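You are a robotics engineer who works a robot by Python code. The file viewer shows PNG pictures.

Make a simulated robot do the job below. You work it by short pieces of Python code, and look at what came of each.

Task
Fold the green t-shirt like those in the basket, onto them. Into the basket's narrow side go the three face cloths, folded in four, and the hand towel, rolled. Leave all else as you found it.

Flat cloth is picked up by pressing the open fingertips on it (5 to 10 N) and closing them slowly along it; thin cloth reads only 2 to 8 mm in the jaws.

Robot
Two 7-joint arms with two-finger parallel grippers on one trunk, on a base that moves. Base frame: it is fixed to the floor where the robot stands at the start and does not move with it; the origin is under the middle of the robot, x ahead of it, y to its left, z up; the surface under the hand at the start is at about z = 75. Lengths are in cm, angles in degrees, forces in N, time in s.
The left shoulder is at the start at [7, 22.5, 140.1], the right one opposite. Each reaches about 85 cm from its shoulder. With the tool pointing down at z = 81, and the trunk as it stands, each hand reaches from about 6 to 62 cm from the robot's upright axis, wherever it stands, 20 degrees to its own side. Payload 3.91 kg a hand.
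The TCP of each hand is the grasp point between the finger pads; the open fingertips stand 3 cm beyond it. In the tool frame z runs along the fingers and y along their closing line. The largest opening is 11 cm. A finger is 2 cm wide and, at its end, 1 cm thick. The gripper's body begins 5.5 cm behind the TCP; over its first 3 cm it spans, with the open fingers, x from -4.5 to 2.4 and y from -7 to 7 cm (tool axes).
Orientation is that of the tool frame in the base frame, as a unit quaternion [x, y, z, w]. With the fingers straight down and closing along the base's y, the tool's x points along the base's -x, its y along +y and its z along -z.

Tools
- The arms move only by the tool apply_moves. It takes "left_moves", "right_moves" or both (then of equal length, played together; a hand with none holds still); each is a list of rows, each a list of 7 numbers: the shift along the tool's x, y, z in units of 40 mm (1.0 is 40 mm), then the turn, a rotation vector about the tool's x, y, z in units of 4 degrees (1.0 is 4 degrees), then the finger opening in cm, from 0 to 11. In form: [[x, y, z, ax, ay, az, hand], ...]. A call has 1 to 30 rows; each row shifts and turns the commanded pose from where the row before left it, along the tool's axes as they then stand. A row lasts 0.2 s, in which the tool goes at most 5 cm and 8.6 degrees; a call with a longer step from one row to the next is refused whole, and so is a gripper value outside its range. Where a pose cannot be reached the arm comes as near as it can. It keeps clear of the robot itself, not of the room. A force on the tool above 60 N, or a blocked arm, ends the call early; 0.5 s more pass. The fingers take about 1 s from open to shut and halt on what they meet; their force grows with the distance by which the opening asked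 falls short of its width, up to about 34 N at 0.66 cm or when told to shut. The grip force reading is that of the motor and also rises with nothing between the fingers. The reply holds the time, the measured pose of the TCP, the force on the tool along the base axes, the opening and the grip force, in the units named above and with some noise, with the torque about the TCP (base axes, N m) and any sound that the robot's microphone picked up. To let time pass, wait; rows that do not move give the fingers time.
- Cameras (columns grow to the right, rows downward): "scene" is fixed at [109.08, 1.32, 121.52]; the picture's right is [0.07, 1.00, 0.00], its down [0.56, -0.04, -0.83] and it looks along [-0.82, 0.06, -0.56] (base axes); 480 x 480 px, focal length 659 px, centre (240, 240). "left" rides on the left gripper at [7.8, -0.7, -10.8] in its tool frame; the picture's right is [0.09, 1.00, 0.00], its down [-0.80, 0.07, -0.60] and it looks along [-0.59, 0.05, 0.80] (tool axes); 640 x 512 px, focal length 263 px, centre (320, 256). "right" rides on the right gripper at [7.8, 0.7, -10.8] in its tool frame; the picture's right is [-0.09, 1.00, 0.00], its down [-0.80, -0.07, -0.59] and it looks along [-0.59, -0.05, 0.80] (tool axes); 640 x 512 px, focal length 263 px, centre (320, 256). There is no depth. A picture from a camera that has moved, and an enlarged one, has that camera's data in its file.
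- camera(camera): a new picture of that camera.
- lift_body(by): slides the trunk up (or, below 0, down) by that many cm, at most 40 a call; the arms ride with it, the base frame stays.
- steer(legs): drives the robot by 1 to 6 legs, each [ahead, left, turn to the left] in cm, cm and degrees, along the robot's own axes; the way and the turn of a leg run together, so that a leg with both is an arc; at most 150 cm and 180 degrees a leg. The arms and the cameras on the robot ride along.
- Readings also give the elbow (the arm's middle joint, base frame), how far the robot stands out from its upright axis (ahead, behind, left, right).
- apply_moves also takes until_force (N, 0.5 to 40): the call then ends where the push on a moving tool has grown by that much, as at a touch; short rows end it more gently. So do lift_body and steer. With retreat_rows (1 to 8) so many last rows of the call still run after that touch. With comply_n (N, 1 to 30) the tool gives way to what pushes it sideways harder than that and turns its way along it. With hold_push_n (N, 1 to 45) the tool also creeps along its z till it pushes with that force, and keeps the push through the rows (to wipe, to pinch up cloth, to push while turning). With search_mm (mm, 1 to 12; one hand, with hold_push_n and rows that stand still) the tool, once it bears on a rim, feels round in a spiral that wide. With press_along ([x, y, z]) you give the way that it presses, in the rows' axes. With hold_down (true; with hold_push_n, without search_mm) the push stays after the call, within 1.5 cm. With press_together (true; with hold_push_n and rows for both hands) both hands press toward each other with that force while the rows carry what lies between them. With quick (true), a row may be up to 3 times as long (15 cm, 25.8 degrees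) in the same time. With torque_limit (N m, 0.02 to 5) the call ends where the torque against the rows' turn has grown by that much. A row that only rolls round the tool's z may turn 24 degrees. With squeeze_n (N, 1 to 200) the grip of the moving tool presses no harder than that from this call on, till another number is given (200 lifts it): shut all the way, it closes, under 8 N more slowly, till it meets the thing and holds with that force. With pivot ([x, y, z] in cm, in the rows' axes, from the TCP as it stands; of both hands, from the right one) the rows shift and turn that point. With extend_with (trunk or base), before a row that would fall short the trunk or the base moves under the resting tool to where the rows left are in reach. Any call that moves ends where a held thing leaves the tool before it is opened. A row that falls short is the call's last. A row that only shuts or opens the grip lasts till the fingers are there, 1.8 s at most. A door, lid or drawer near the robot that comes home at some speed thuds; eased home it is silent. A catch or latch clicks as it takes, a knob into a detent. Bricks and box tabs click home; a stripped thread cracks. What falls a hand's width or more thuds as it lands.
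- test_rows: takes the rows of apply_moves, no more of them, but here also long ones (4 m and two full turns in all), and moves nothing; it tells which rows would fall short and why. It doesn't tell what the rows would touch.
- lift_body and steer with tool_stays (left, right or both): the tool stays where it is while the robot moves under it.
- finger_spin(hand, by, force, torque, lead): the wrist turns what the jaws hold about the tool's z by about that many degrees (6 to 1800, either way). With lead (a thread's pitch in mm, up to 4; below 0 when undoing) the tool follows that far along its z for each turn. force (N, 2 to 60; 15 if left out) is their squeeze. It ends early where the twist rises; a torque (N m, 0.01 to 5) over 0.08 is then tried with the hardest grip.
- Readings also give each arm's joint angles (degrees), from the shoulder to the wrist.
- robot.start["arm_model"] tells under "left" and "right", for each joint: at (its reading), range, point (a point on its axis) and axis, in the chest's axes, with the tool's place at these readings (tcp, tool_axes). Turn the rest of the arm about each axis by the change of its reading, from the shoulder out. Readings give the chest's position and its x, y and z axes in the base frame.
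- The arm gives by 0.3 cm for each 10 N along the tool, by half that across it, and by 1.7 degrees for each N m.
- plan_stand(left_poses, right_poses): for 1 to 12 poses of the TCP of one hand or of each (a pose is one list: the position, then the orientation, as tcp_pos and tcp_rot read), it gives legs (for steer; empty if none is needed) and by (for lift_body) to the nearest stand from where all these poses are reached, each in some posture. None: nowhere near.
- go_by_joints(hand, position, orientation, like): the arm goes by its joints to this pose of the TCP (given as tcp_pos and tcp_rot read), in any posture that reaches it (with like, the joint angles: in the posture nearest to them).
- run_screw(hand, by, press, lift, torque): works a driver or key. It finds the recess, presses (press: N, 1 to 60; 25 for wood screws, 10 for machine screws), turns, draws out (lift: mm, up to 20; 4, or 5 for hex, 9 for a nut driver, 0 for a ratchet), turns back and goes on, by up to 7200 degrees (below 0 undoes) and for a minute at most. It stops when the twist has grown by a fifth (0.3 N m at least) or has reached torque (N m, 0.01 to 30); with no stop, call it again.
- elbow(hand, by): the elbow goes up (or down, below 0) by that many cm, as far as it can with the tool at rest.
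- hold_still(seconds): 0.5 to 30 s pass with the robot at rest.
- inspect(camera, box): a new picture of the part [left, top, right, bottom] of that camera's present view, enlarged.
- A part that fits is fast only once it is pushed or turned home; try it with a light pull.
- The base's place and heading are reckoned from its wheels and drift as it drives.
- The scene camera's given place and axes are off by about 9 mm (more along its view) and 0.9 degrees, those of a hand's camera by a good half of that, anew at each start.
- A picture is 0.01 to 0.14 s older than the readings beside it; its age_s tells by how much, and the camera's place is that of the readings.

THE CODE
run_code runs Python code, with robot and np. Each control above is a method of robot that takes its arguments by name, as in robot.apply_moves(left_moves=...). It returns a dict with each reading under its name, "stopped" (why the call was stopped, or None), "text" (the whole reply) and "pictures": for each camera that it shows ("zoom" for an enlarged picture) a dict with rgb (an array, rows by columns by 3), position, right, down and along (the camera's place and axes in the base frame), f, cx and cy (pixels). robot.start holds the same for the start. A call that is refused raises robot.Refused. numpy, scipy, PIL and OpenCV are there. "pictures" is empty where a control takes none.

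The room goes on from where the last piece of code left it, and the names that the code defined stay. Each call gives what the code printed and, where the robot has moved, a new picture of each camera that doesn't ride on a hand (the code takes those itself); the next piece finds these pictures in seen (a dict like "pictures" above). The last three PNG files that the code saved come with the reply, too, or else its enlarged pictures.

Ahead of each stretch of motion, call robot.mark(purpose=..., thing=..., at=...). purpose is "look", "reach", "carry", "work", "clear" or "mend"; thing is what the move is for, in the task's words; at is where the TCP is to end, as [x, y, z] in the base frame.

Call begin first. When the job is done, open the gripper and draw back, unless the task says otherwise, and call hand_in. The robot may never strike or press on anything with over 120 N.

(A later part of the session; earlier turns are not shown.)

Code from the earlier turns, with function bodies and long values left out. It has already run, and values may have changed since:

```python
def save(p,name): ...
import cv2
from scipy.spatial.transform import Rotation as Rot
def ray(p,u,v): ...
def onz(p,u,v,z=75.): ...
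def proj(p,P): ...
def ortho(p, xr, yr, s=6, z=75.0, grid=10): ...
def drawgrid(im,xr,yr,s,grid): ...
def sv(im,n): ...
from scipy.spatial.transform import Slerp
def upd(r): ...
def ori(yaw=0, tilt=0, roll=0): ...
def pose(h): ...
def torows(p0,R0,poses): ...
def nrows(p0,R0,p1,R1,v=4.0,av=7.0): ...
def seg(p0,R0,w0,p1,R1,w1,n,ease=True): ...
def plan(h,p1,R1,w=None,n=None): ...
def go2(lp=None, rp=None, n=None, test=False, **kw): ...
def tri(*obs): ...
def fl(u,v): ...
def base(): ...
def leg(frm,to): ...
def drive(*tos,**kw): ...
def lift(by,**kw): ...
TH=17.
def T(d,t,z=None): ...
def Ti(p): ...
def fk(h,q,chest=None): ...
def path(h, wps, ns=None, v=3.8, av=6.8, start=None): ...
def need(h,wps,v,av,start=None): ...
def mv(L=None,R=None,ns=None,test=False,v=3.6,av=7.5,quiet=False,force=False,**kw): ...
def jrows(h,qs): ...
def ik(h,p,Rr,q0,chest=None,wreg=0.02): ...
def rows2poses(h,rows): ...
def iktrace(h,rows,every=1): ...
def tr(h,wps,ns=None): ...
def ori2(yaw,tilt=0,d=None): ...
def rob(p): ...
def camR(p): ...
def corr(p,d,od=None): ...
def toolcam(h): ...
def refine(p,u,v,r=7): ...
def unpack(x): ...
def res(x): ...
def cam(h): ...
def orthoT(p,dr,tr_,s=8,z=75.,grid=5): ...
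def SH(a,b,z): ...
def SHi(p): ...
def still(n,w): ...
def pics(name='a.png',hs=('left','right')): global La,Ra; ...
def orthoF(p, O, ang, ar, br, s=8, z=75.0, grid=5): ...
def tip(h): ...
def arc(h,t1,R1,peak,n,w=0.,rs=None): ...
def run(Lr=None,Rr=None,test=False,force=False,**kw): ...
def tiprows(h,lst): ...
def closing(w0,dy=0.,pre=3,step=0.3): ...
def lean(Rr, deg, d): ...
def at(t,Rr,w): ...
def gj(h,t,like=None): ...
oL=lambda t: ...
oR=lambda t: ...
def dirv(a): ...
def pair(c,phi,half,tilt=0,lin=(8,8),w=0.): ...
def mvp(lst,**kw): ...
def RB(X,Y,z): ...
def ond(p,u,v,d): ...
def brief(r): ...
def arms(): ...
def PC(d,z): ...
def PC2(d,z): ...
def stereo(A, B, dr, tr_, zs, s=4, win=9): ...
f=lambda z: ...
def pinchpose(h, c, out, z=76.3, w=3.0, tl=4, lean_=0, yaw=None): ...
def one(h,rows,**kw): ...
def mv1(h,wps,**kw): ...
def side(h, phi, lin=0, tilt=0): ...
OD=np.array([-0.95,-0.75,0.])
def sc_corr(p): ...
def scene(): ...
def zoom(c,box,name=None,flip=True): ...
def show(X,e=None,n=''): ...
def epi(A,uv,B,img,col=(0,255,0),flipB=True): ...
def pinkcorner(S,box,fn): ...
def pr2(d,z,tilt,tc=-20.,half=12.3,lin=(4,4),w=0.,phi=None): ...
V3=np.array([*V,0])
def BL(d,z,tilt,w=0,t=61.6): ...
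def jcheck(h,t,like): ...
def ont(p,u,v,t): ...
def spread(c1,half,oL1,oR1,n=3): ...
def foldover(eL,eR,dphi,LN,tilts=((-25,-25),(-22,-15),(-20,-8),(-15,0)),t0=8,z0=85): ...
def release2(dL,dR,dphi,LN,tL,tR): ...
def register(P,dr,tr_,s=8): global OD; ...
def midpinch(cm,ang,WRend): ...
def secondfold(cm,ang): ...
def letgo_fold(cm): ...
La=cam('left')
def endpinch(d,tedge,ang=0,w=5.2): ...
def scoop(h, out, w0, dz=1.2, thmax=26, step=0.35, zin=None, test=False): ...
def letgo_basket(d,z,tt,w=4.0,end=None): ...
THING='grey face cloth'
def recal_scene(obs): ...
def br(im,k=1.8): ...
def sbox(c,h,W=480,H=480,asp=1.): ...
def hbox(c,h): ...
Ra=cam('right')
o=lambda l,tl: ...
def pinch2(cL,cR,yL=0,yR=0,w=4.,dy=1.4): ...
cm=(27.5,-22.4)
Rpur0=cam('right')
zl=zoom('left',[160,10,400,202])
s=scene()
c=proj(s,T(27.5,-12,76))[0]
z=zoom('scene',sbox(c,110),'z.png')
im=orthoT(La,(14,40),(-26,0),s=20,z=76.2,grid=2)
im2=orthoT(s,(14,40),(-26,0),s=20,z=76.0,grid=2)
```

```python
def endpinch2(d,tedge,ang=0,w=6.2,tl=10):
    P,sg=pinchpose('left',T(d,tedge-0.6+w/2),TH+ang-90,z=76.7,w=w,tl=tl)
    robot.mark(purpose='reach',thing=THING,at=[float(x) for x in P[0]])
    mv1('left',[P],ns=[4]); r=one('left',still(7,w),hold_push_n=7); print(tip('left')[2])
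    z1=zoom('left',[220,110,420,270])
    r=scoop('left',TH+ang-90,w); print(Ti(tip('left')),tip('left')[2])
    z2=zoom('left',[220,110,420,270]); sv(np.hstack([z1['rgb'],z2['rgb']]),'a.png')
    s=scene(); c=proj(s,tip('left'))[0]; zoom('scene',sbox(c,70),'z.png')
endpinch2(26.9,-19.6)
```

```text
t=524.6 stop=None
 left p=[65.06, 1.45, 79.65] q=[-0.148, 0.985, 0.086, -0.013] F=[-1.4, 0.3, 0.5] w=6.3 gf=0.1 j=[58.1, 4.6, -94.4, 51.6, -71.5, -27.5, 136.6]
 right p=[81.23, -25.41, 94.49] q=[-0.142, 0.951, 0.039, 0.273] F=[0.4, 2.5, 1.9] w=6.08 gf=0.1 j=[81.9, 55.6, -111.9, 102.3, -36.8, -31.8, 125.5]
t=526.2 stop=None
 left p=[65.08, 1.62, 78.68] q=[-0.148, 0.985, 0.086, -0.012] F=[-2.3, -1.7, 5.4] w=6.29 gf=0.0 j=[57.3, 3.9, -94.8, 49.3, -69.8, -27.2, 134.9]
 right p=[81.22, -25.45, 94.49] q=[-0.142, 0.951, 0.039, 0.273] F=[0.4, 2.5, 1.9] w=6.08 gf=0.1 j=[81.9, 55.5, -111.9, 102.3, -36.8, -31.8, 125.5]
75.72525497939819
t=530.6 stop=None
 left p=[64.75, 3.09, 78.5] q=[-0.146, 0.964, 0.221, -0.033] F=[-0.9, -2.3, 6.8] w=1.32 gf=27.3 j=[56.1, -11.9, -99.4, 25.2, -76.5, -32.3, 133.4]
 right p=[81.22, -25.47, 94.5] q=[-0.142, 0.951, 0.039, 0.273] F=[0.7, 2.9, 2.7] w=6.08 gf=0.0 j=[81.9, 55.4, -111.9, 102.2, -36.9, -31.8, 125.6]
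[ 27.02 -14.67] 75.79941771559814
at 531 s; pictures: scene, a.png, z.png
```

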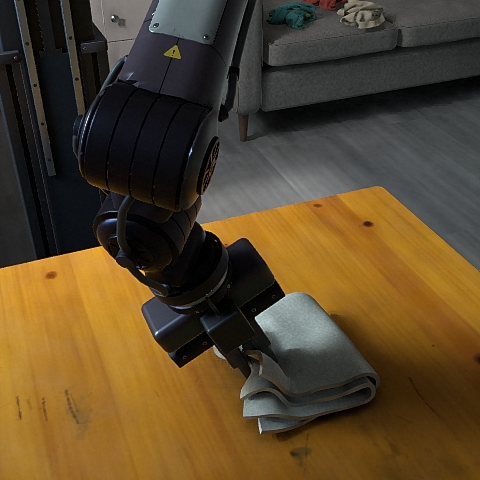

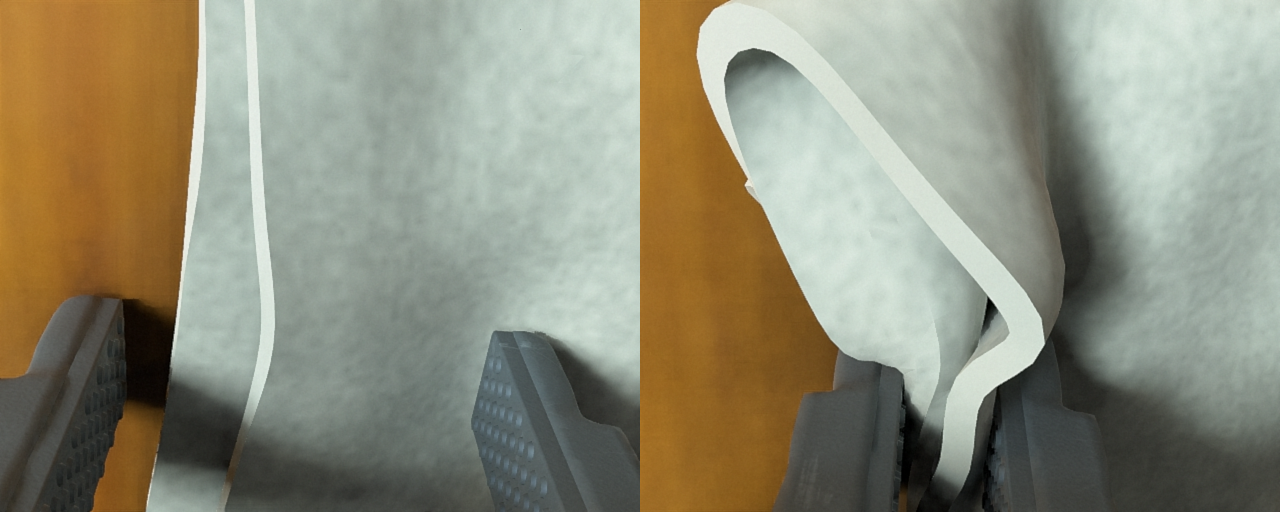

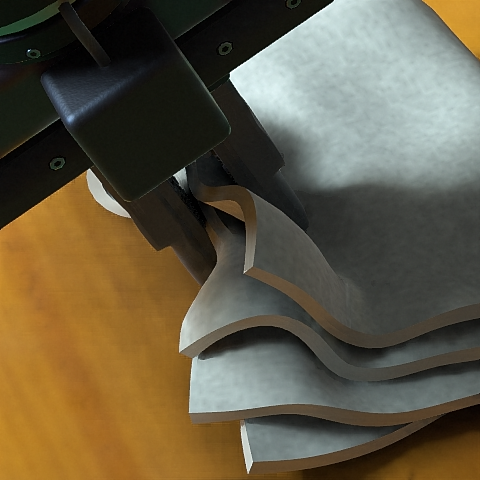

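```python
def liftpacket():
    d0,t0=Ti(tip('left')); e=Ti(RB(48,15.6,0))
    robot.mark(purpose='carry',thing=THING,at=list(RB(48,15.6,96)))
    o=lambda a,l:lean(ori(TH+a),l,TH+a+90)
    W=[at(T(d0,t0+1.5,80),o(0,24),0),at(T(d0,t0+4.5,86),o(-10,18),0),at(T((d0+e[0])/2,(t0+5.5+e[1])/2,91),o(-50,15),0),at(T(*e,93),side('left',TH,0,15),0)]
    r=mv1('left',W,ns=[2,3,6,6]); arms()
    s=scene(); c=proj(s,tip('left')-[0,0,3])[0]
    z=zoom('scene',sbox(c,100),'z.png'); pics(); return z
z=liftpacket()
```

```text
t=534.7 stop=None
 left p=[61.51, 11.45, 95.64] q=[0.588, 0.799, 0.103, 0.077] F=[-0.3, -0.1, -0.8] w=1.11 gf=34.1 j=[93.3, 39.8, -119.0, 108.6, -57.3, -19.6, 65.6]
 right p=[81.24, -25.38, 94.49] q=[-0.142, 0.951, 0.039, 0.273] F=[0.2, 3.5, 2.5] w=6.08 gf=0.1 j=[81.9, 55.5, -112.0, 102.2, -36.6, -31.7, 125.4]
left [[11.0, 17.0, 134], [22.0, -6.0, 122], [21.0, -7.0, 114], [23.0, -7.0, 109]] tip [27.13 -7.04] 92.7
right [[5.0, -69.0, 131], [23.0, -51.0, 117], [24.0, -48.0, 111], [27.0, -48.0, 106]] tip [ 36.06 -48.03] 91.9
at 536 s; pictures: scene, z.png, a.png
```

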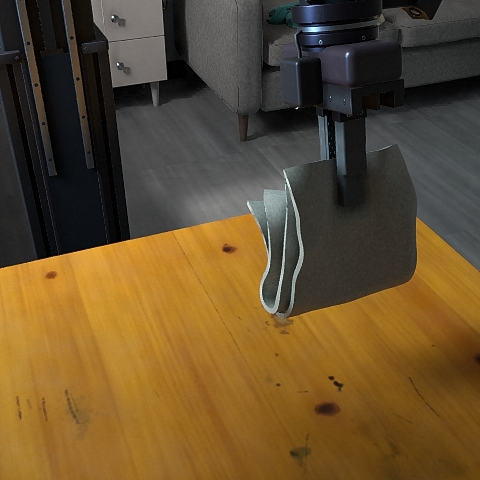

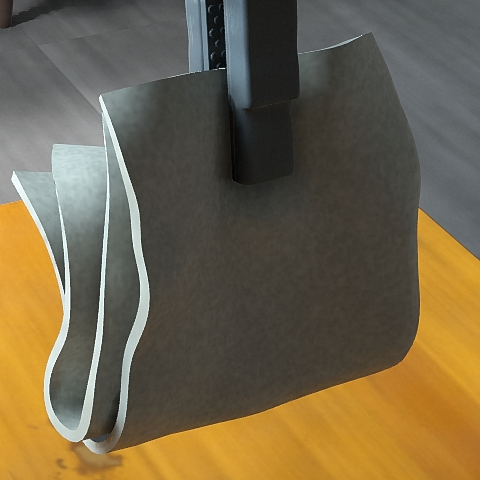

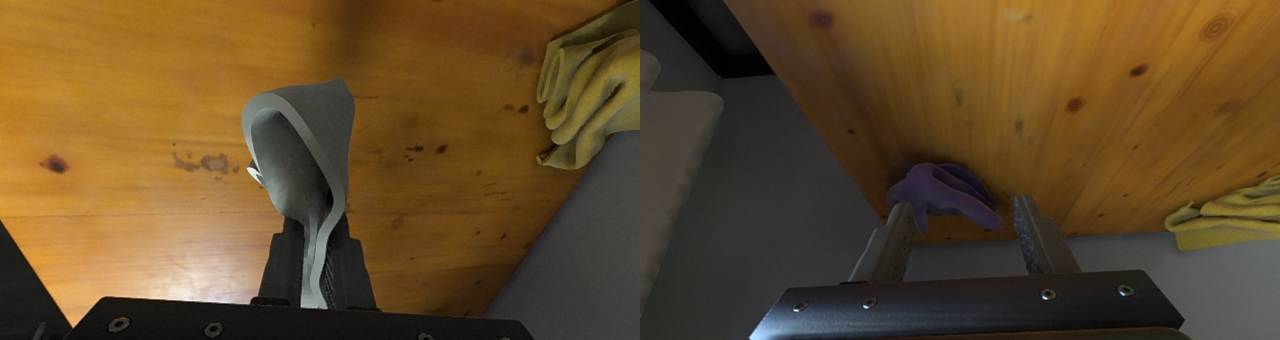

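```python
robot.mark(purpose='carry',thing=THING,at=list(T(59,60,95)))
r=drive([*T(-23,0),TH],[*T(-22,35),TH],[*T(11,44.5),TH]); print(Ti(base())); arms(); pics()
im=orthoT(La,(38,82),(42,80),s=12,z=69.5,grid=5); im2=orthoT(La,(38,82),(42,80),s=12,z=64,grid=5); sv(br(np.hstack([im,im2]),1.4),'o.png')
```

```text
t=542.2 stop=None
 left p=[73.36, 85.34, 95.58] q=[0.591, 0.796, 0.103, 0.077] F=[-2.5, 0.9, -0.6] w=1.11 gf=34.5 j=[93.2, 39.8, -119.0, 108.5, -57.3, -19.7, 65.5]
 right p=[92.79, 48.38, 94.45] q=[-0.139, 0.951, 0.038, 0.272] F=[0.5, 2.2, 0.3] w=6.08 gf=0.1 j=[81.8, 55.5, -112.0, 102.1, -36.6, -31.7, 125.4]
 base [33.4, 56.9, 16.7] out [57.0, 26.0, 48.0, 54.0]
[12.78 44.65]
left [[44.0, 84.0, 134], [55.0, 61.0, 121], [54.0, 60.0, 114], [56.0, 60.0, 109]] tip [60.07 60.16] 92.7
right [[37.0, -2.0, 131], [55.0, 16.0, 117], [57.0, 19.0, 111], [60.0, 19.0, 106]] tip [68.67 19.12] 91.9
at 542 s; pictures: scene, a.png, o.png
```

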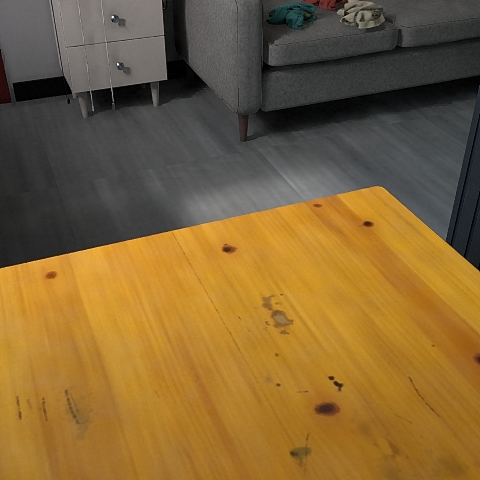

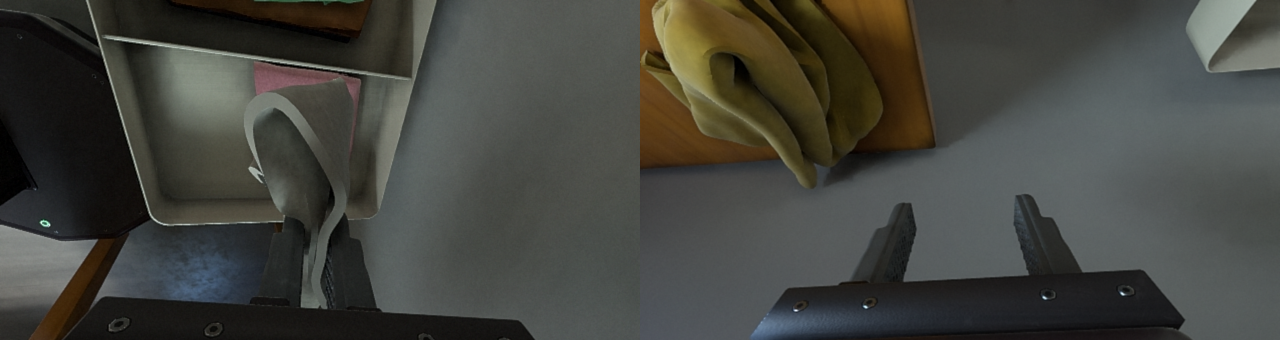

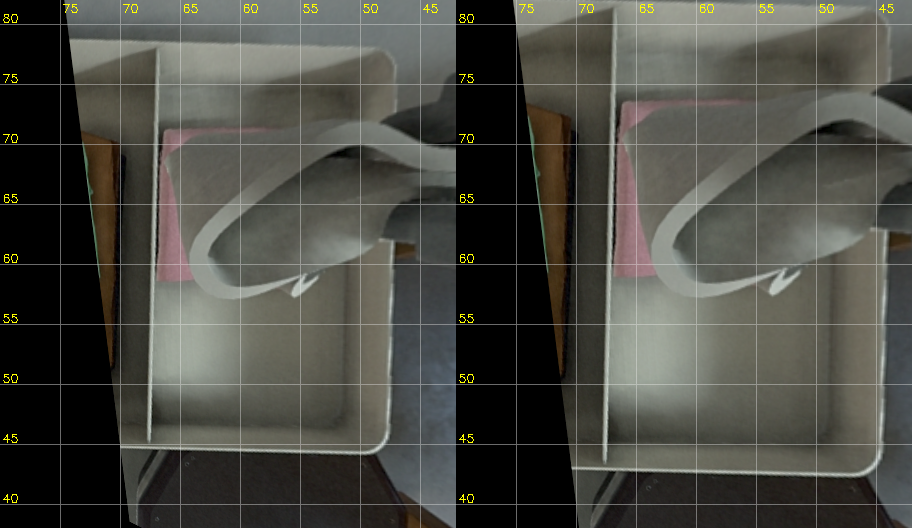

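```python
def laypacket(tt,dz,dd=0.,yaw=0.):
    B=lambda d,z,tl,w=0:at(T(d+dd,tt+(d-64.3)*np.tan(np.radians(yaw)),z+dz),side('left',TH+yaw,0,tl),w)
    WP=[B(69.5,80-dz/2,15),B(71.3,73.3,15),B(70.5,71.8,18),B(68.1,70.4,25),B(65.8,68.1,33),B(64.7,66.1,38),B(64.3,64.8,40)]
    robot.mark(purpose='carry',thing=THING,at=[float(x) for x in WP[-1][0]])
    r=mv1('left',WP,ns=[5,3,1,2,2,2,2]); arms(); pics(hs=('left',))
    im=orthoT(La,(50,82),(45,75),s=14,z=63.5+dz,grid=5); sv(br(im,1.4),'o.png')
laypacket(59.4,1.5,0.2,3)
```

```text
t=546.7 stop=None
 left p=[76.76, 85.44, 68.67] q=[0.539, 0.77, 0.279, 0.196] F=[-2.7, 0.8, 1.8] w=1.06 gf=33.7 j=[48.5, 19.2, -124.8, 57.9, 3.3, -38.9, 33.3]
 right p=[92.71, 48.29, 94.49] q=[-0.139, 0.951, 0.038, 0.273] F=[-0.2, 2.2, -1.5] w=6.08 gf=0.0 j=[81.8, 55.5, -112.0, 102.1, -36.6, -31.7, 125.4]
left [[40.0, 75.0, 114], [48.0, 62.0, 90], [50.0, 59.0, 83], [54.0, 59.0, 79]] tip [64.51 59.36] 66.4
right [[37.0, -2.0, 131], [55.0, 16.0, 117], [57.0, 19.0, 111], [59.0, 19.0, 106]] tip [68.57 19.05] 91.9
at 547 s; pictures: scene, a.png, o.png
```

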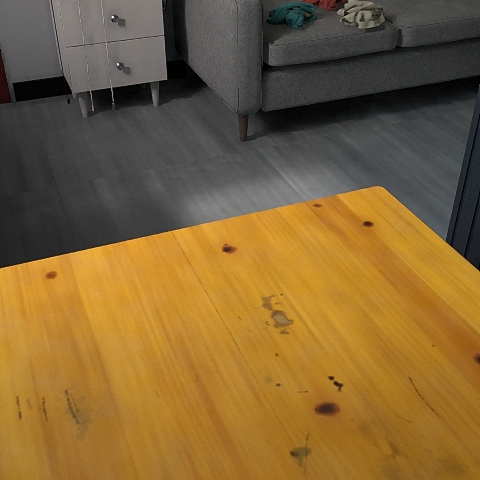

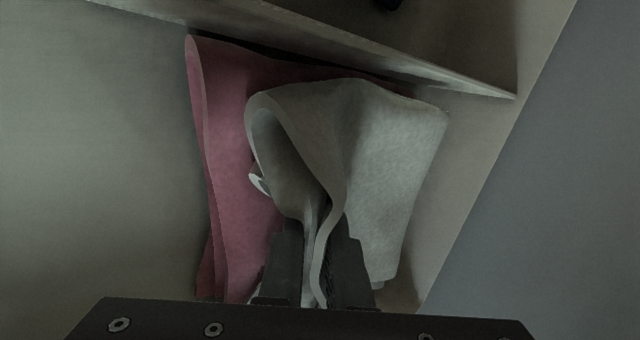

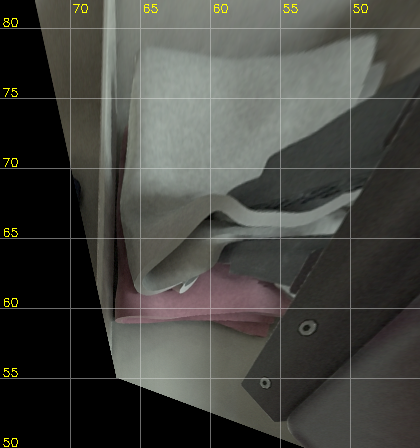

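```python
def letgo2(shift=0.,w=4.0,yaw=0.,end=None):
    d,tt=Ti(tip('left')); z=tip('left')[2]; d+=shift
    B=lambda d,z,tl,w,y=yaw:at(T(d,tt,z),side('left',TH+y,0,tl),w)
    W=([B(d,z,40,0)] if shift else [])+[B(d,z+.7,40,w),B(d-.4,z+.9,40,w),B(d-3.2,z+2.0,40,w),B(d-6,z+5.5,35,w),B(d-6,z+13,22,w+.5,yaw/2),end or B(59.5,91,15,5,0)]
    robot.mark(purpose='clear',thing=THING,at=[float(x) for x in W[-1][0]])
    r=mv1('left',W,ns=([2] if shift else [])+[2,2,2,2,3,4]); arms(); pics(hs=('left',))
    im=orthoT(La,(42,82),(45,75),s=14,z=z-.7,grid=5); sv(br(im,1.4),'o.png')
    c=proj(La,T(67,60,z))[0]; zoom('left',hbox(c,76),'z.png')
letgo2(-0.7,4.0,3)
```

```text
t=550.6 stop=None
 left p=[72.89, 84.38, 93.88] q=[0.589, 0.797, 0.107, 0.077] F=[-0.9, -0.2, -1.4] w=4.89 gf=0.1 j=[69.9, 43.5, -93.0, 105.8, -68.8, -31.9, 57.3]
 right p=[92.75, 48.33, 94.48] q=[-0.139, 0.951, 0.038, 0.273] F=[-0.1, 2.2, -1.2] w=6.08 gf=0.1 j=[81.8, 55.5, -112.0, 102.1, -36.6, -31.7, 125.4]
left [[41.0, 86.0, 126], [55.0, 61.0, 119], [53.0, 59.0, 112], [55.0, 59.0, 107]] tip [59.36 59.39] 91.0
right [[37.0, -2.0, 131], [55.0, 16.0, 117], [57.0, 19.0, 111], [59.0, 19.0, 106]] tip [68.62 19.08] 91.9
at 551 s; pictures: scene, a.png, o.png, z.png
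```

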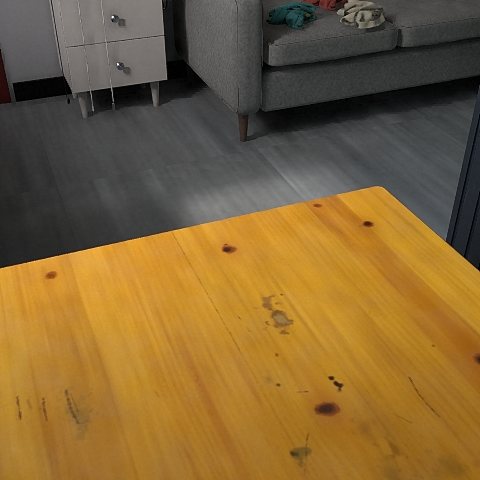

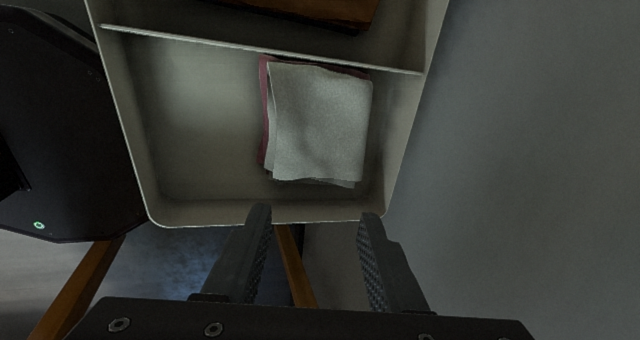

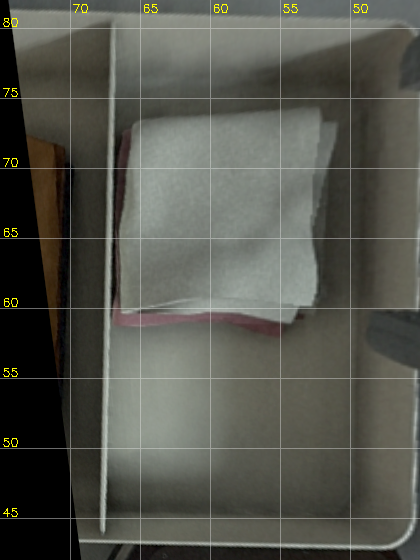

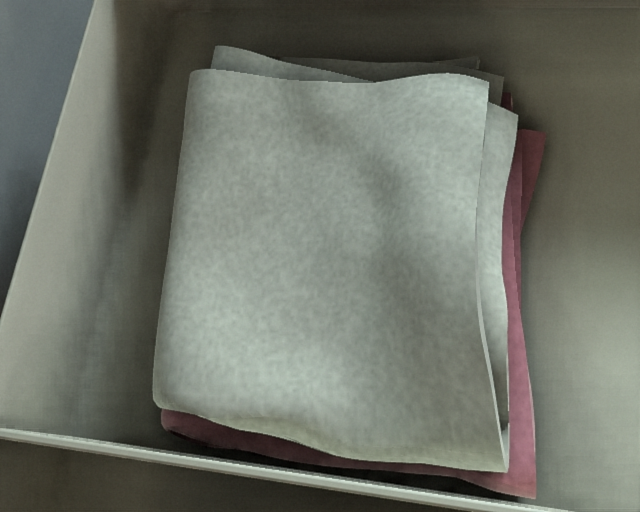

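```python
Ryel2=cam('right'); Ryel2_base=base().copy()
THING='purple face cloth'
robot.mark(purpose='reach',thing=THING,at=list(T(47,-49,95)))
r=drive([*T(-22,35),TH],[*T(-23,-1),TH],[*T(-20,-17),TH],[*T(-9,-24),TH]); print(Ti(base())); arms(); pics()
c=proj(Ra,T(60,-51,78))[0]; z=zoom('right',hbox(c,72)); sv(br(z['rgb'][::-1,::-1],1.8),'z.png')
sv(br(orthoT(Ra,(45,82),(-68,-32),s=14,z=75.3,grid=5),1.8),'o.png')
```

```text
t=557.6 stop=None
 left p=[72.62, 11.8, 93.77] q=[0.586, 0.8, 0.108, 0.077] F=[-2.0, 1.4, -0.4] w=4.89 gf=0.1 j=[69.8, 43.4, -93.0, 105.6, -68.7, -32.0, 57.3]
 right p=[92.78, -24.02, 94.39] q=[-0.144, 0.951, 0.04, 0.272] F=[0.2, 0.4, 1.0] w=6.08 gf=0.0 j=[81.8, 55.4, -111.9, 102.1, -36.6, -31.6, 125.4]
 base [32.89, -16.16, 17.4] out [58.0, 26.0, 48.0, 54.0]
[ -9.07 -25.07]
left [[20.0, 16.0, 126], [33.0, -8.0, 119], [32.0, -10.0, 112], [33.0, -10.0, 107]] tip [37.89 -9.93] 90.9
right [[17.0, -72.0, 131], [34.0, -53.0, 117], [36.0, -50.0, 111], [38.0, -50.0, 106]] tip [ 47.49 -50.1 ] 91.8
at 558 s; pictures: scene, a.png, z.png, o.png
```

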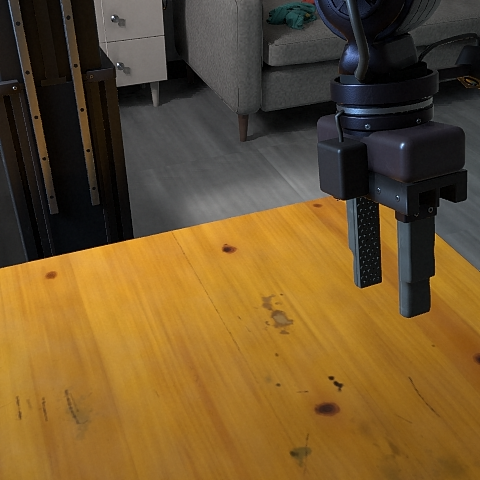

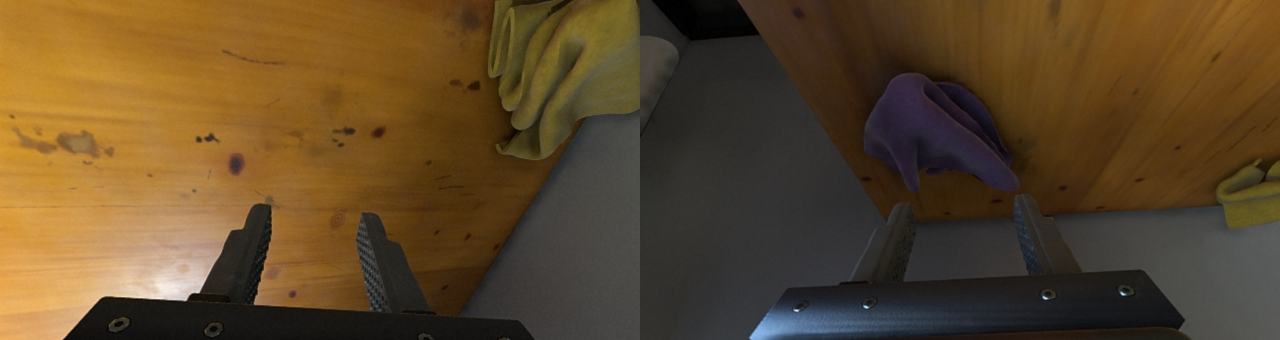

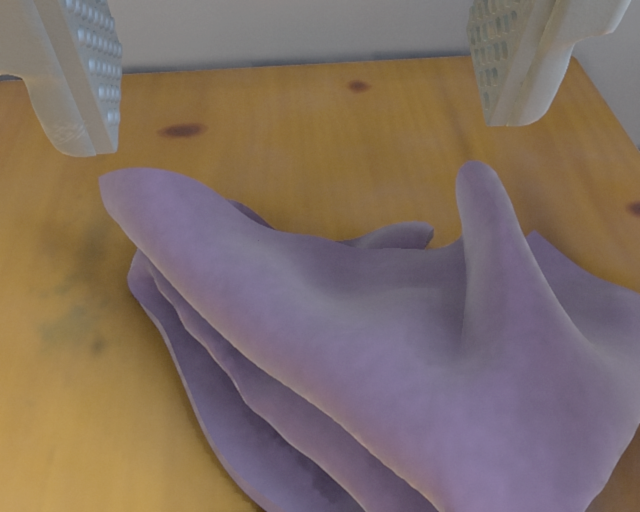

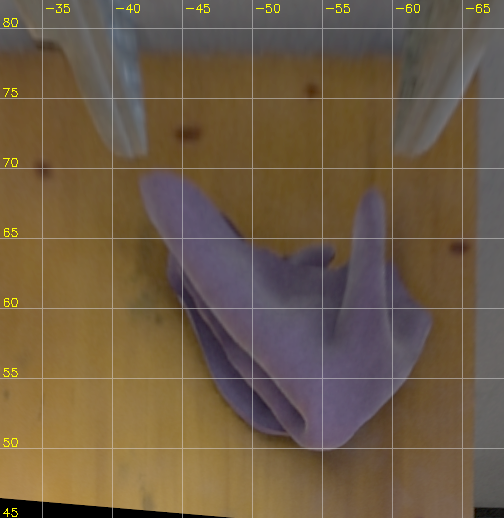

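```python
a=orthoT(Rpur0,(45,82),(-68,-32),s=14,z=75.,grid=5); b=orthoT(Ra,(45,82),(-68,-32),s=14,z=75.,grid=5); sv(br(np.hstack([a,b]),1.8),'o.png')
z2=zoom('right',[200,60,400,220]); sv(br(z2['rgb'][::-1,::-1],2.0),'z.png')
```

```text
at 558 s; pictures: o.png, z.png
```

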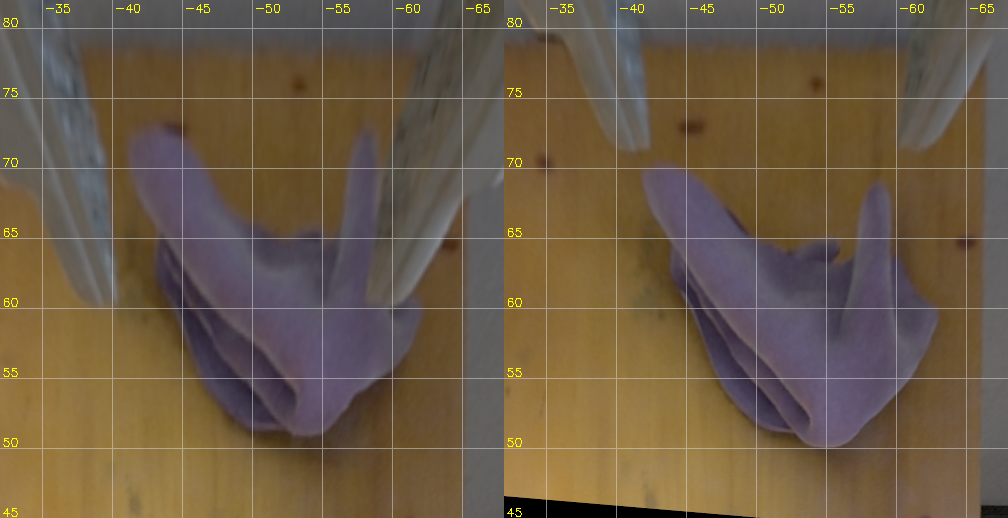

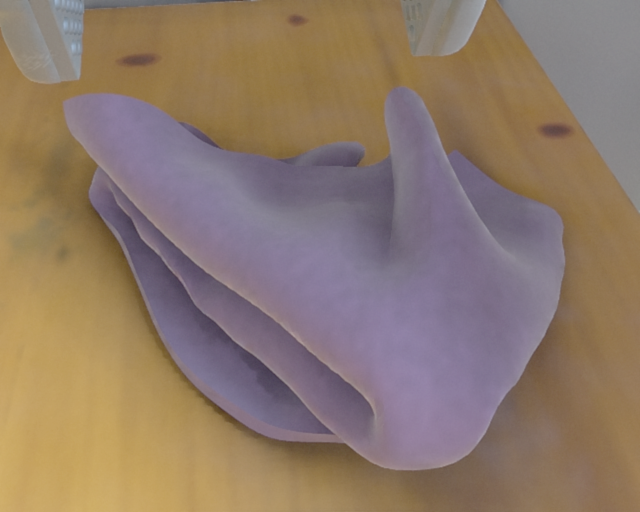

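```python
robot.mark(purpose='reach',thing=THING,at=list(T(50,-55,79)))
W=[at(T(49,-53.5,84),ori(TH,24),6.5),at(T(50.8,-54.8,76.3),ori(TH,15),6.5)]
if mv1('right',W,test=True):
    mv1('right',W,ns=[3,4]); z1=zoom('right',[200,90,440,282])
    r=one('right',still(1,0.),squeeze_n=30); z2=zoom('right',[200,90,440,282]); sv(br(np.hstack([z1['rgb'],z2['rgb']]),1.8),'a.png'); arms()
```

```text
[3, 3] every row is in reach
t=560.0 stop=None
 left p=[72.49, 11.85, 93.82] q=[0.585, 0.8, 0.108, 0.077] F=[-0.3, 1.8, -0.2] w=4.89 gf=0.1 j=[69.8, 43.5, -93.1, 105.8, -68.7, -32.0, 57.3]
 right p=[97.94, -27.24, 79.31] q=[-0.145, 0.981, 0.02, 0.131] F=[2.4, 2.8, 1.4] w=6.48 gf=0.1 j=[67.2, 33.0, -112.5, 54.8, -36.7, -4.2, 117.0]
t=562.3 stop=None
 left p=[72.49, 11.85, 93.82] q=[0.585, 0.8, 0.108, 0.077] F=[-0.4, 1.8, -0.2] w=4.89 gf=0.1 j=[69.8, 43.5, -93.1, 105.8, -68.7, -32.0, 57.3]
 right p=[98.01, -27.23, 79.29] q=[-0.147, 0.981, 0.02, 0.128] F=[1.6, 2.4, 1.2] w=1.54 gf=26.0 j=[67.1, 32.7, -112.3, 54.1, -37.1, -3.7, 116.7]
left [[19.0, 16.0, 126], [33.0, -8.0, 119], [32.0, -10.0, 112], [33.0, -10.0, 107]] tip [37.78 -9.84] 90.9
right [[22.0, -62.0, 123], [43.0, -55.0, 105], [45.0, -55.0, 98], [46.0, -55.0, 93]] tip [ 50.74 -54.69] 76.4
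at 562 s; pictures: scene, a.png
```

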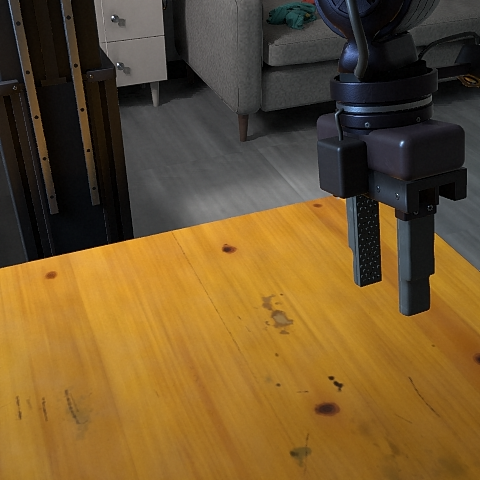

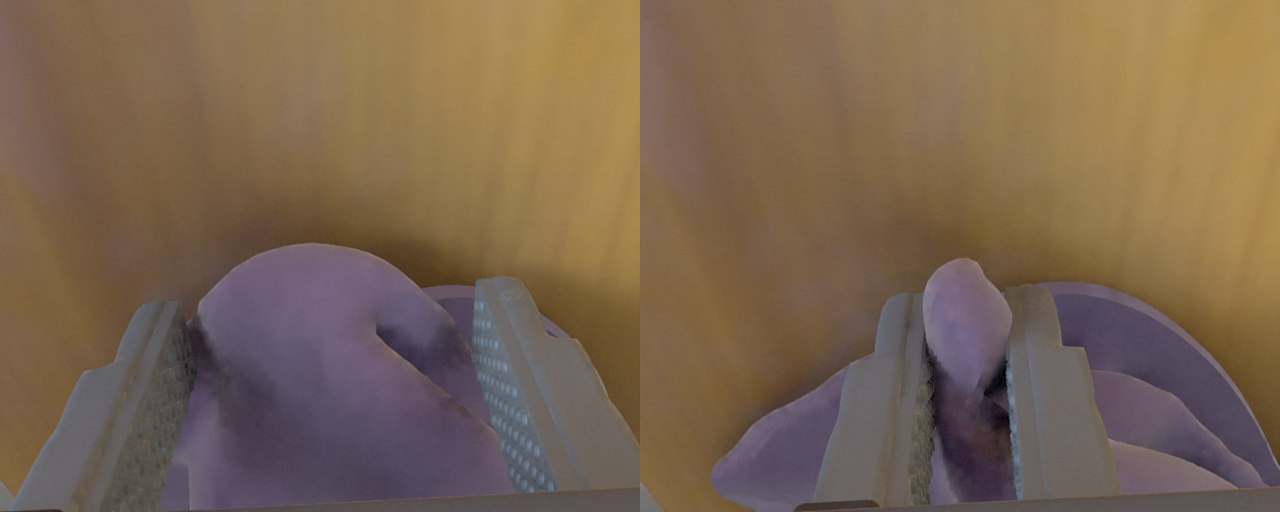

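```python
robot.mark(purpose='carry',thing=THING,at=list(T(22,-26,110)))
WR=[at(T(50,-53.5,85),ori(TH,18),0),at(T(45,-46,99),ori2(TH+25,20,TH+10),0),at(RB(42,-2,108),side('right',TH-35,12,25),0)]
if mv1('right',WR,test=True,ns=[3,5,8]):
    mv1('right',WR,ns=[3,5,8]); r=drive([*T(-20,-25),TH]); print(Ti(base())); arms()
    robot.hold_still(seconds=1.5)
    S=zoom('scene',[0,0,380,380]); sv(br(S['rgb'],1.8),'z.png')
    Rz=zoom('right',[220,10,500,234]); sv(br(Rz['rgb'][::-1,::-1],1.6),'r.png'); pics()
```

```text
[3, 5, 8] every row is in reach
t=567.1 stop=None
 left p=[72.46, 11.96, 93.81] q=[0.585, 0.8, 0.107, 0.077] F=[-2.8, 0.9, -1.0] w=4.89 gf=0.0 j=[69.9, 43.4, -93.0, 105.7, -68.8, -32.0, 57.3]
 right p=[72.02, -5.72, 110.57] q=[-0.588, 0.773, -0.117, 0.209] F=[0.9, 1.3, -0.6] w=1.34 gf=33.9 j=[121.5, 5.1, -113.5, 122.0, -71.9, -7.0, 146.7]
t=569.1 stop=None
 left p=[62.0, 8.61, 93.86] q=[0.588, 0.798, 0.108, 0.078] F=[-2.4, -0.2, -0.8] w=4.89 gf=0.0 j=[69.9, 43.4, -93.0, 105.6, -68.8, -31.9, 57.2]
 right p=[61.47, -9.04, 110.59] q=[-0.586, 0.774, -0.118, 0.209] F=[-0.9, 2.1, 1.5] w=1.33 gf=34.0 j=[121.4, 5.0, -113.6, 121.8, -71.8, -7.0, 146.5]
 base [22.53, -19.32, 16.7] out [50.0, 26.0, 48.0, 31.0]
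[-19.9  -25.06]
left [[9.0, 16.0, 126], [22.0, -8.0, 119], [21.0, -10.0, 112], [22.0, -10.0, 107]] tip [26.8  -9.88] 91.0
right [[13.0, -49.0, 149], [9.0, -24.0, 134], [11.0, -25.0, 128], [14.0, -26.0, 123]] tip [ 21.72 -26.84] 107.9
at 571 s; pictures: scene, z.png, r.png, a.png
```

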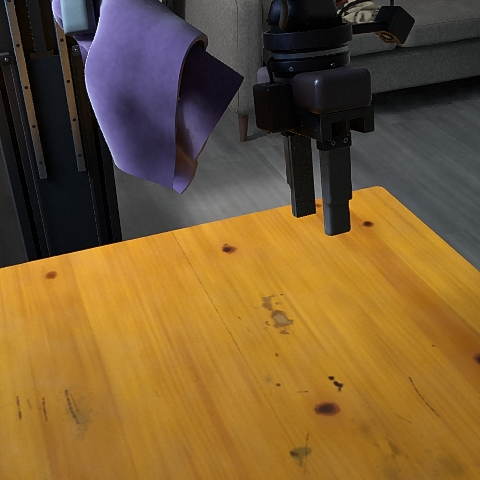

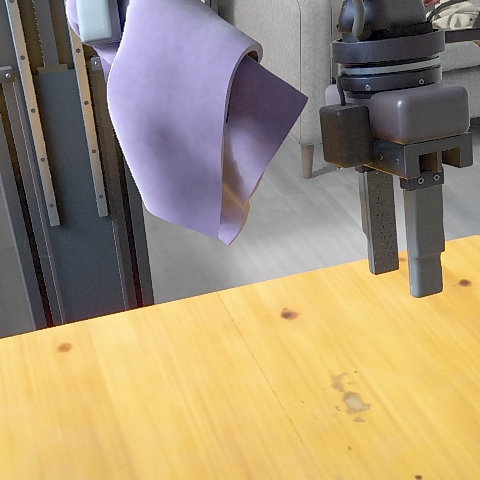

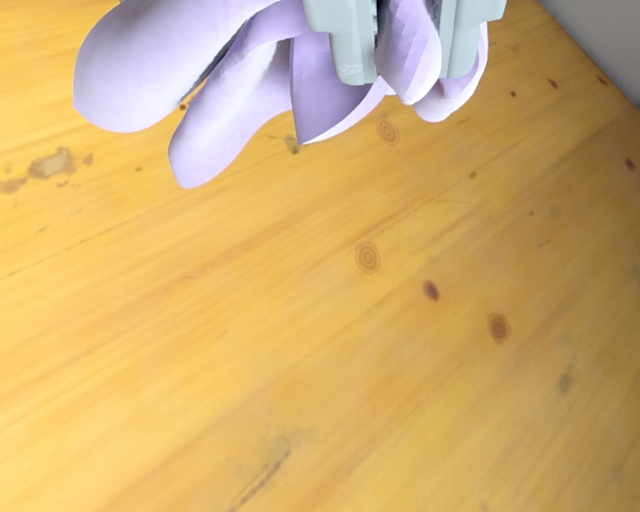

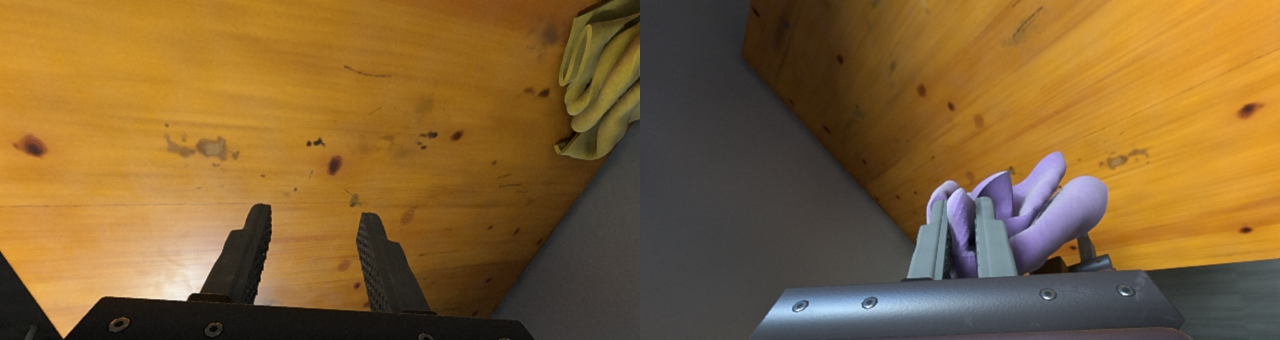

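```python
s=scene(); p,Rr=pose('left')
c=proj(s,tip('left'))[0]; z=zoom('scene',sbox(c,50))
im=z['rgb'].copy()
for q in [tip('left')+Rr.apply([0,y,0]) for y in(-2.45,3.15)]: cv2.circle(im,tuple(int(v) for v in proj(z,q)[0]),2,(255,0,0),-1)
sv(br(im,1.4),'z.png'); zc=z; TL=(tip('left'),Rr)
print(ond(s,243,78,22),ond(s,243,78,26),ond(s,180,192,22))
```

```text
[ 22.   -14.44 102.72] [ 26.   -16.01 104.37] [ 22.   -20.06  93.52]
at 571 s; pictures: z.png
```

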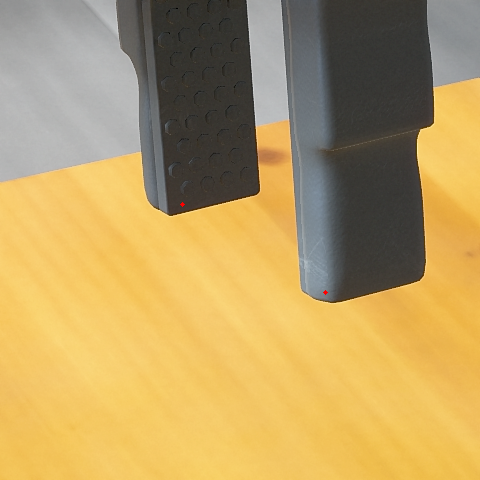

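```python
recal_scene([(TL[0]+TL[1].apply([0,-2.45,0]),zc,213,205),(TL[0]+TL[1].apply([0,3.15,0]),zc,375,293)]); print(OD)
robot.mark(purpose='reach',thing=THING,at=list(T(23,-14,95)))
p,Rr=pose('right')
WL=[at(T(24.5,-5,92),side('left',TH,30,10),4),at(T(23,-4,94),side('left',TH,66,5),3)]
WR=[(p+[0,0,-4],Rr,0),(p+[0,0,-9],Rr,0)]
if mv(WL,WR,test=True):
    mv(WL,WR); arms(); robot.hold_still(seconds=1)
    S=zoom('scene',[20,40,340,360]); sv(br(S['rgb'],1.8),'z.png')
    Lz=zoom('left',[190,110,440,310]); sv(br(Lz['rgb'][::-1,::-1]),'l.png')
```

```text
shift [-0.08 -0.7 ] res [ 8.1  0.4 -7.4  0.2]
[-1.13 -2.53  0.  ]
[5, 5] every row is in reach
t=574.1 stop=None
 left p=[56.61, 15.8, 95.16] q=[0.517, 0.661, -0.292, 0.458] F=[-1.0, 2.8, -1.4] w=3.18 gf=0.1 j=[50.9, 69.4, -86.9, 87.2, -30.9, 51.1, 20.7]
 right p=[61.54, -9.05, 101.52] q=[-0.586, 0.774, -0.117, 0.209] F=[2.4, 2.5, 0.2] w=1.33 gf=33.7 j=[110.7, -1.0, -123.9, 116.4, -65.9, -18.9, 147.4]
left [[-3.0, 25.0, 126], [19.0, 18.0, 110], [22.0, 16.0, 103], [22.0, 11.0, 101]] tip [23.07 -4.18] 93.9
right [[15.0, -45.0, 143], [10.0, -24.0, 126], [11.0, -25.0, 118], [14.0, -26.0, 114]] tip [ 21.78 -26.87] 98.9
at 575 s; pictures: scene, z.png, l.png
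```

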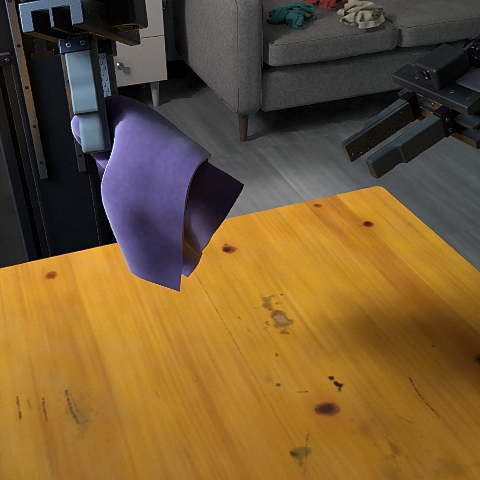

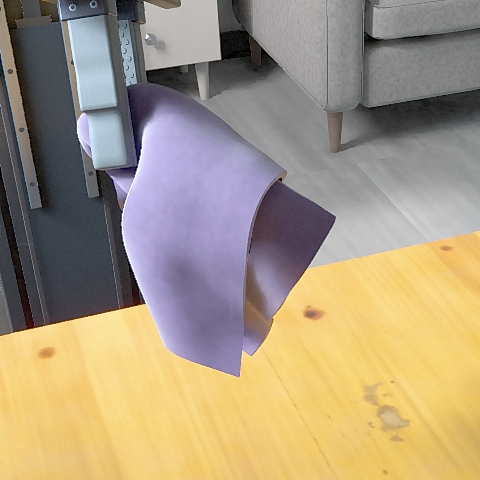

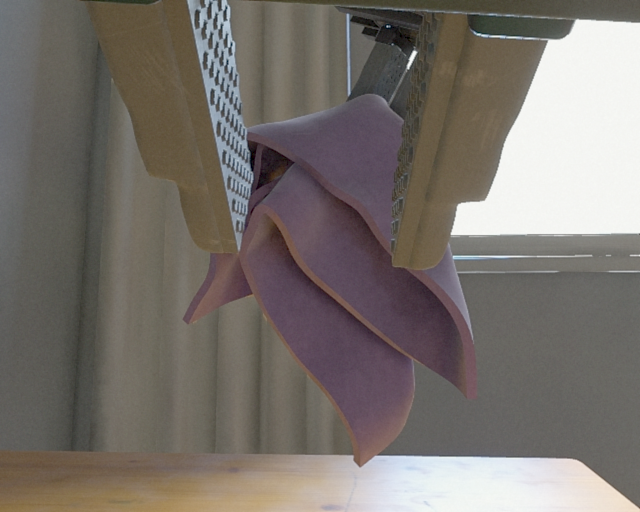

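```python
P=dict(P1=(186,322),P2=(359,465),P3=(471,397)); Q=dict(Q1=(239,376),Q2=(250,356),Q3=(335,218))
for a,uv in P.items():
    for b,q in Q.items():
        X,e=tri((Lz,*fl(*uv)),(S,*q))
        if max(e)<25: show(X,e,a+b)
im=br(Lz['rgb'][::-1,::-1]).copy()
for q,col in(((284,180),(255,0,0)),((310,199),(0,255,0)),((335,218),(0,0,255)),((305,268),(255,255,0)),((272,320),(0,255,255))): epi(S,q,Lz,im,col)
sv(im,'l.png')
```

```text
P1Q1 d,t,z= [ 30.5 -23.6  90.6] [3.9, 3.7]
P1Q2 d,t,z= [ 30.  -22.7  90.9] [3.5, 3.2]
P2Q1 d,t,z= [ 22.3 -21.6  84.2] [13.4, 9.4]
P2Q2 d,t,z= [ 22.  -20.7  84.8] [3.4, 2.3]
at 575 s; pictures: l.png
```

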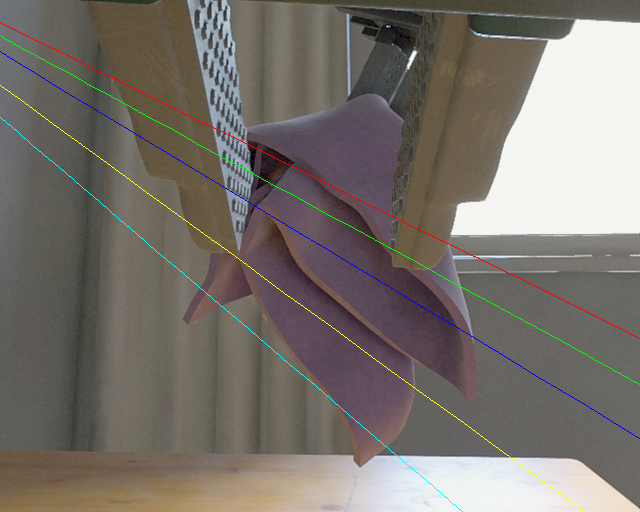

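```python
Rz=zoom('right',[270,110,490,286]); im=br(Rz['rgb'][::-1,::-1],1.3).copy()
for uv,col in((fl(471,397),(255,0,0)),(fl(359,465),(0,160,0)),(fl(186,322),(0,0,255)),(fl(470,335),(255,0,255))): epi(Lz,uv,Rz,im,col)
sv(im,'r.png')
show(*tri((Lz,*fl(270,212)),(S,335,218)),n='F2'); show(*tri((Lz,*fl(255,140)),(S,284,180)),n='F1')
for t in(-14,-16,-18,-20,-22): 
    X=ont(Lz,*fl(471,397),t); print(X.round(1),proj(S,T(*X))[0].round(0),np.round(fl(*proj(Rz,T(*X))[0])))
```

```text
F2 d,t,z= [ 25.5 -16.5  95.4] [1.2, 0.9]
F1 d,t,z= [ 26.6 -19.6  98.9] [3.9, 3.6]
[ 18.2 -14.   88.7] [329. 247.] [ 40. 131.]
[ 17.8 -16.   88.4] [298. 255.] [ 48. 186.]
[ 17.5 -18.   88.1] [266. 262.] [ 57. 246.]
[ 17.1 -20.   87.8] [234. 269.] [ 67. 310.]
[ 16.8 -22.   87.5] [202. 277.] [ 78. 381.]
at 575 s; pictures: r.png
```

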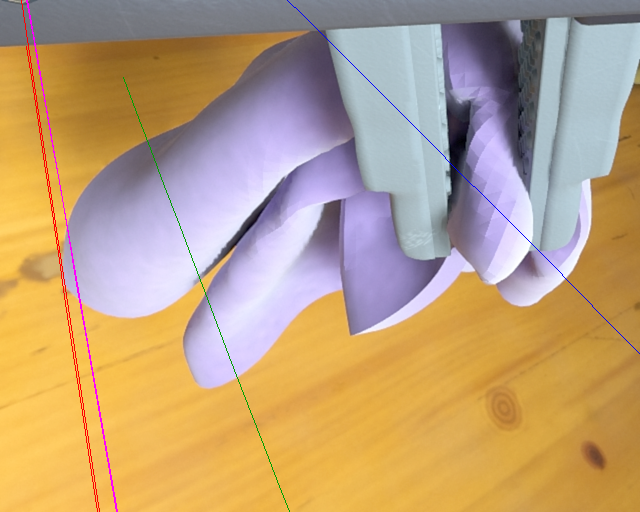

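```python
robot.mark(purpose='work',thing=THING,at=list(T(38,-26,81)))
oo=lambda y,l,dr:lean(ori(TH+y),l,TH+dr)
WR=[at(T(21,-27,95),oo(100,18,50),0),at(T(21,-27,90.3),oo(135,12,70),0),at(T(26,-27,87),oo(135,12,60),0),at(T(32,-27,83.3),oo(135,12,45),0),at(T(37,-27,79.8),oo(135,14,35),0),at(T(39,-27,78),oo(135,16,30),0)]
pL,RL=pose('left'); eL=at(T(24,-3,89),side('left',TH,18,8),4)
sl=Slerp([0,1],Rot.concatenate([RL,eL[1]]))
WL=[(pL+(eL[0]-pL)*s+V3*2*np.sin(np.pi*s),sl(s),4) for s in(.3,.6,.75,.87,.96,1)]
ns=[7,6,2,3,2,2]
if mv(WL,WR,test=True,ns=ns):
    r=mv(WL,WR,ns=ns); arms(); pics()
    s=scene(); im=orthoT(s,(10,45),(-46,-6),s=14,z=75.3,grid=5); im2=orthoT(La,(10,45),(-46,-6),s=14,z=75.3,grid=5); sv(br(np.hstack([im,im2]),1.5),'o.png')
```

```text
[7, 6, 2, 3, 2, 2] every row is in reach
t=580.6 stop=None
 left p=[57.34, 15.34, 91.91] q=[0.596, 0.785, -0.041, 0.167] F=[-0.4, 1.0, -2.0] w=3.98 gf=0.1 j=[64.9, 65.4, -92.7, 105.7, -50.5, -6.1, 32.4]
 right p=[78.92, -4.51, 80.97] q=[0.961, -0.241, 0.067, -0.119] F=[0.7, 1.0, 1.6] w=1.26 gf=32.5 j=[72.2, 1.4, -124.3, 48.2, -37.8, 0.7, 11.0]
left [[0.0, 24.0, 128], [20.0, 7.0, 117], [21.0, 4.0, 110], [21.0, 2.0, 105]] tip [23.9  -3.04] 89.1
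right [[15.0, -47.0, 124], [32.0, -31.0, 107], [34.0, -30.0, 99], [35.0, -29.0, 94]] tip [ 39.06 -26.99] 78.1
at 581 s; pictures: scene, a.png, o.png
```

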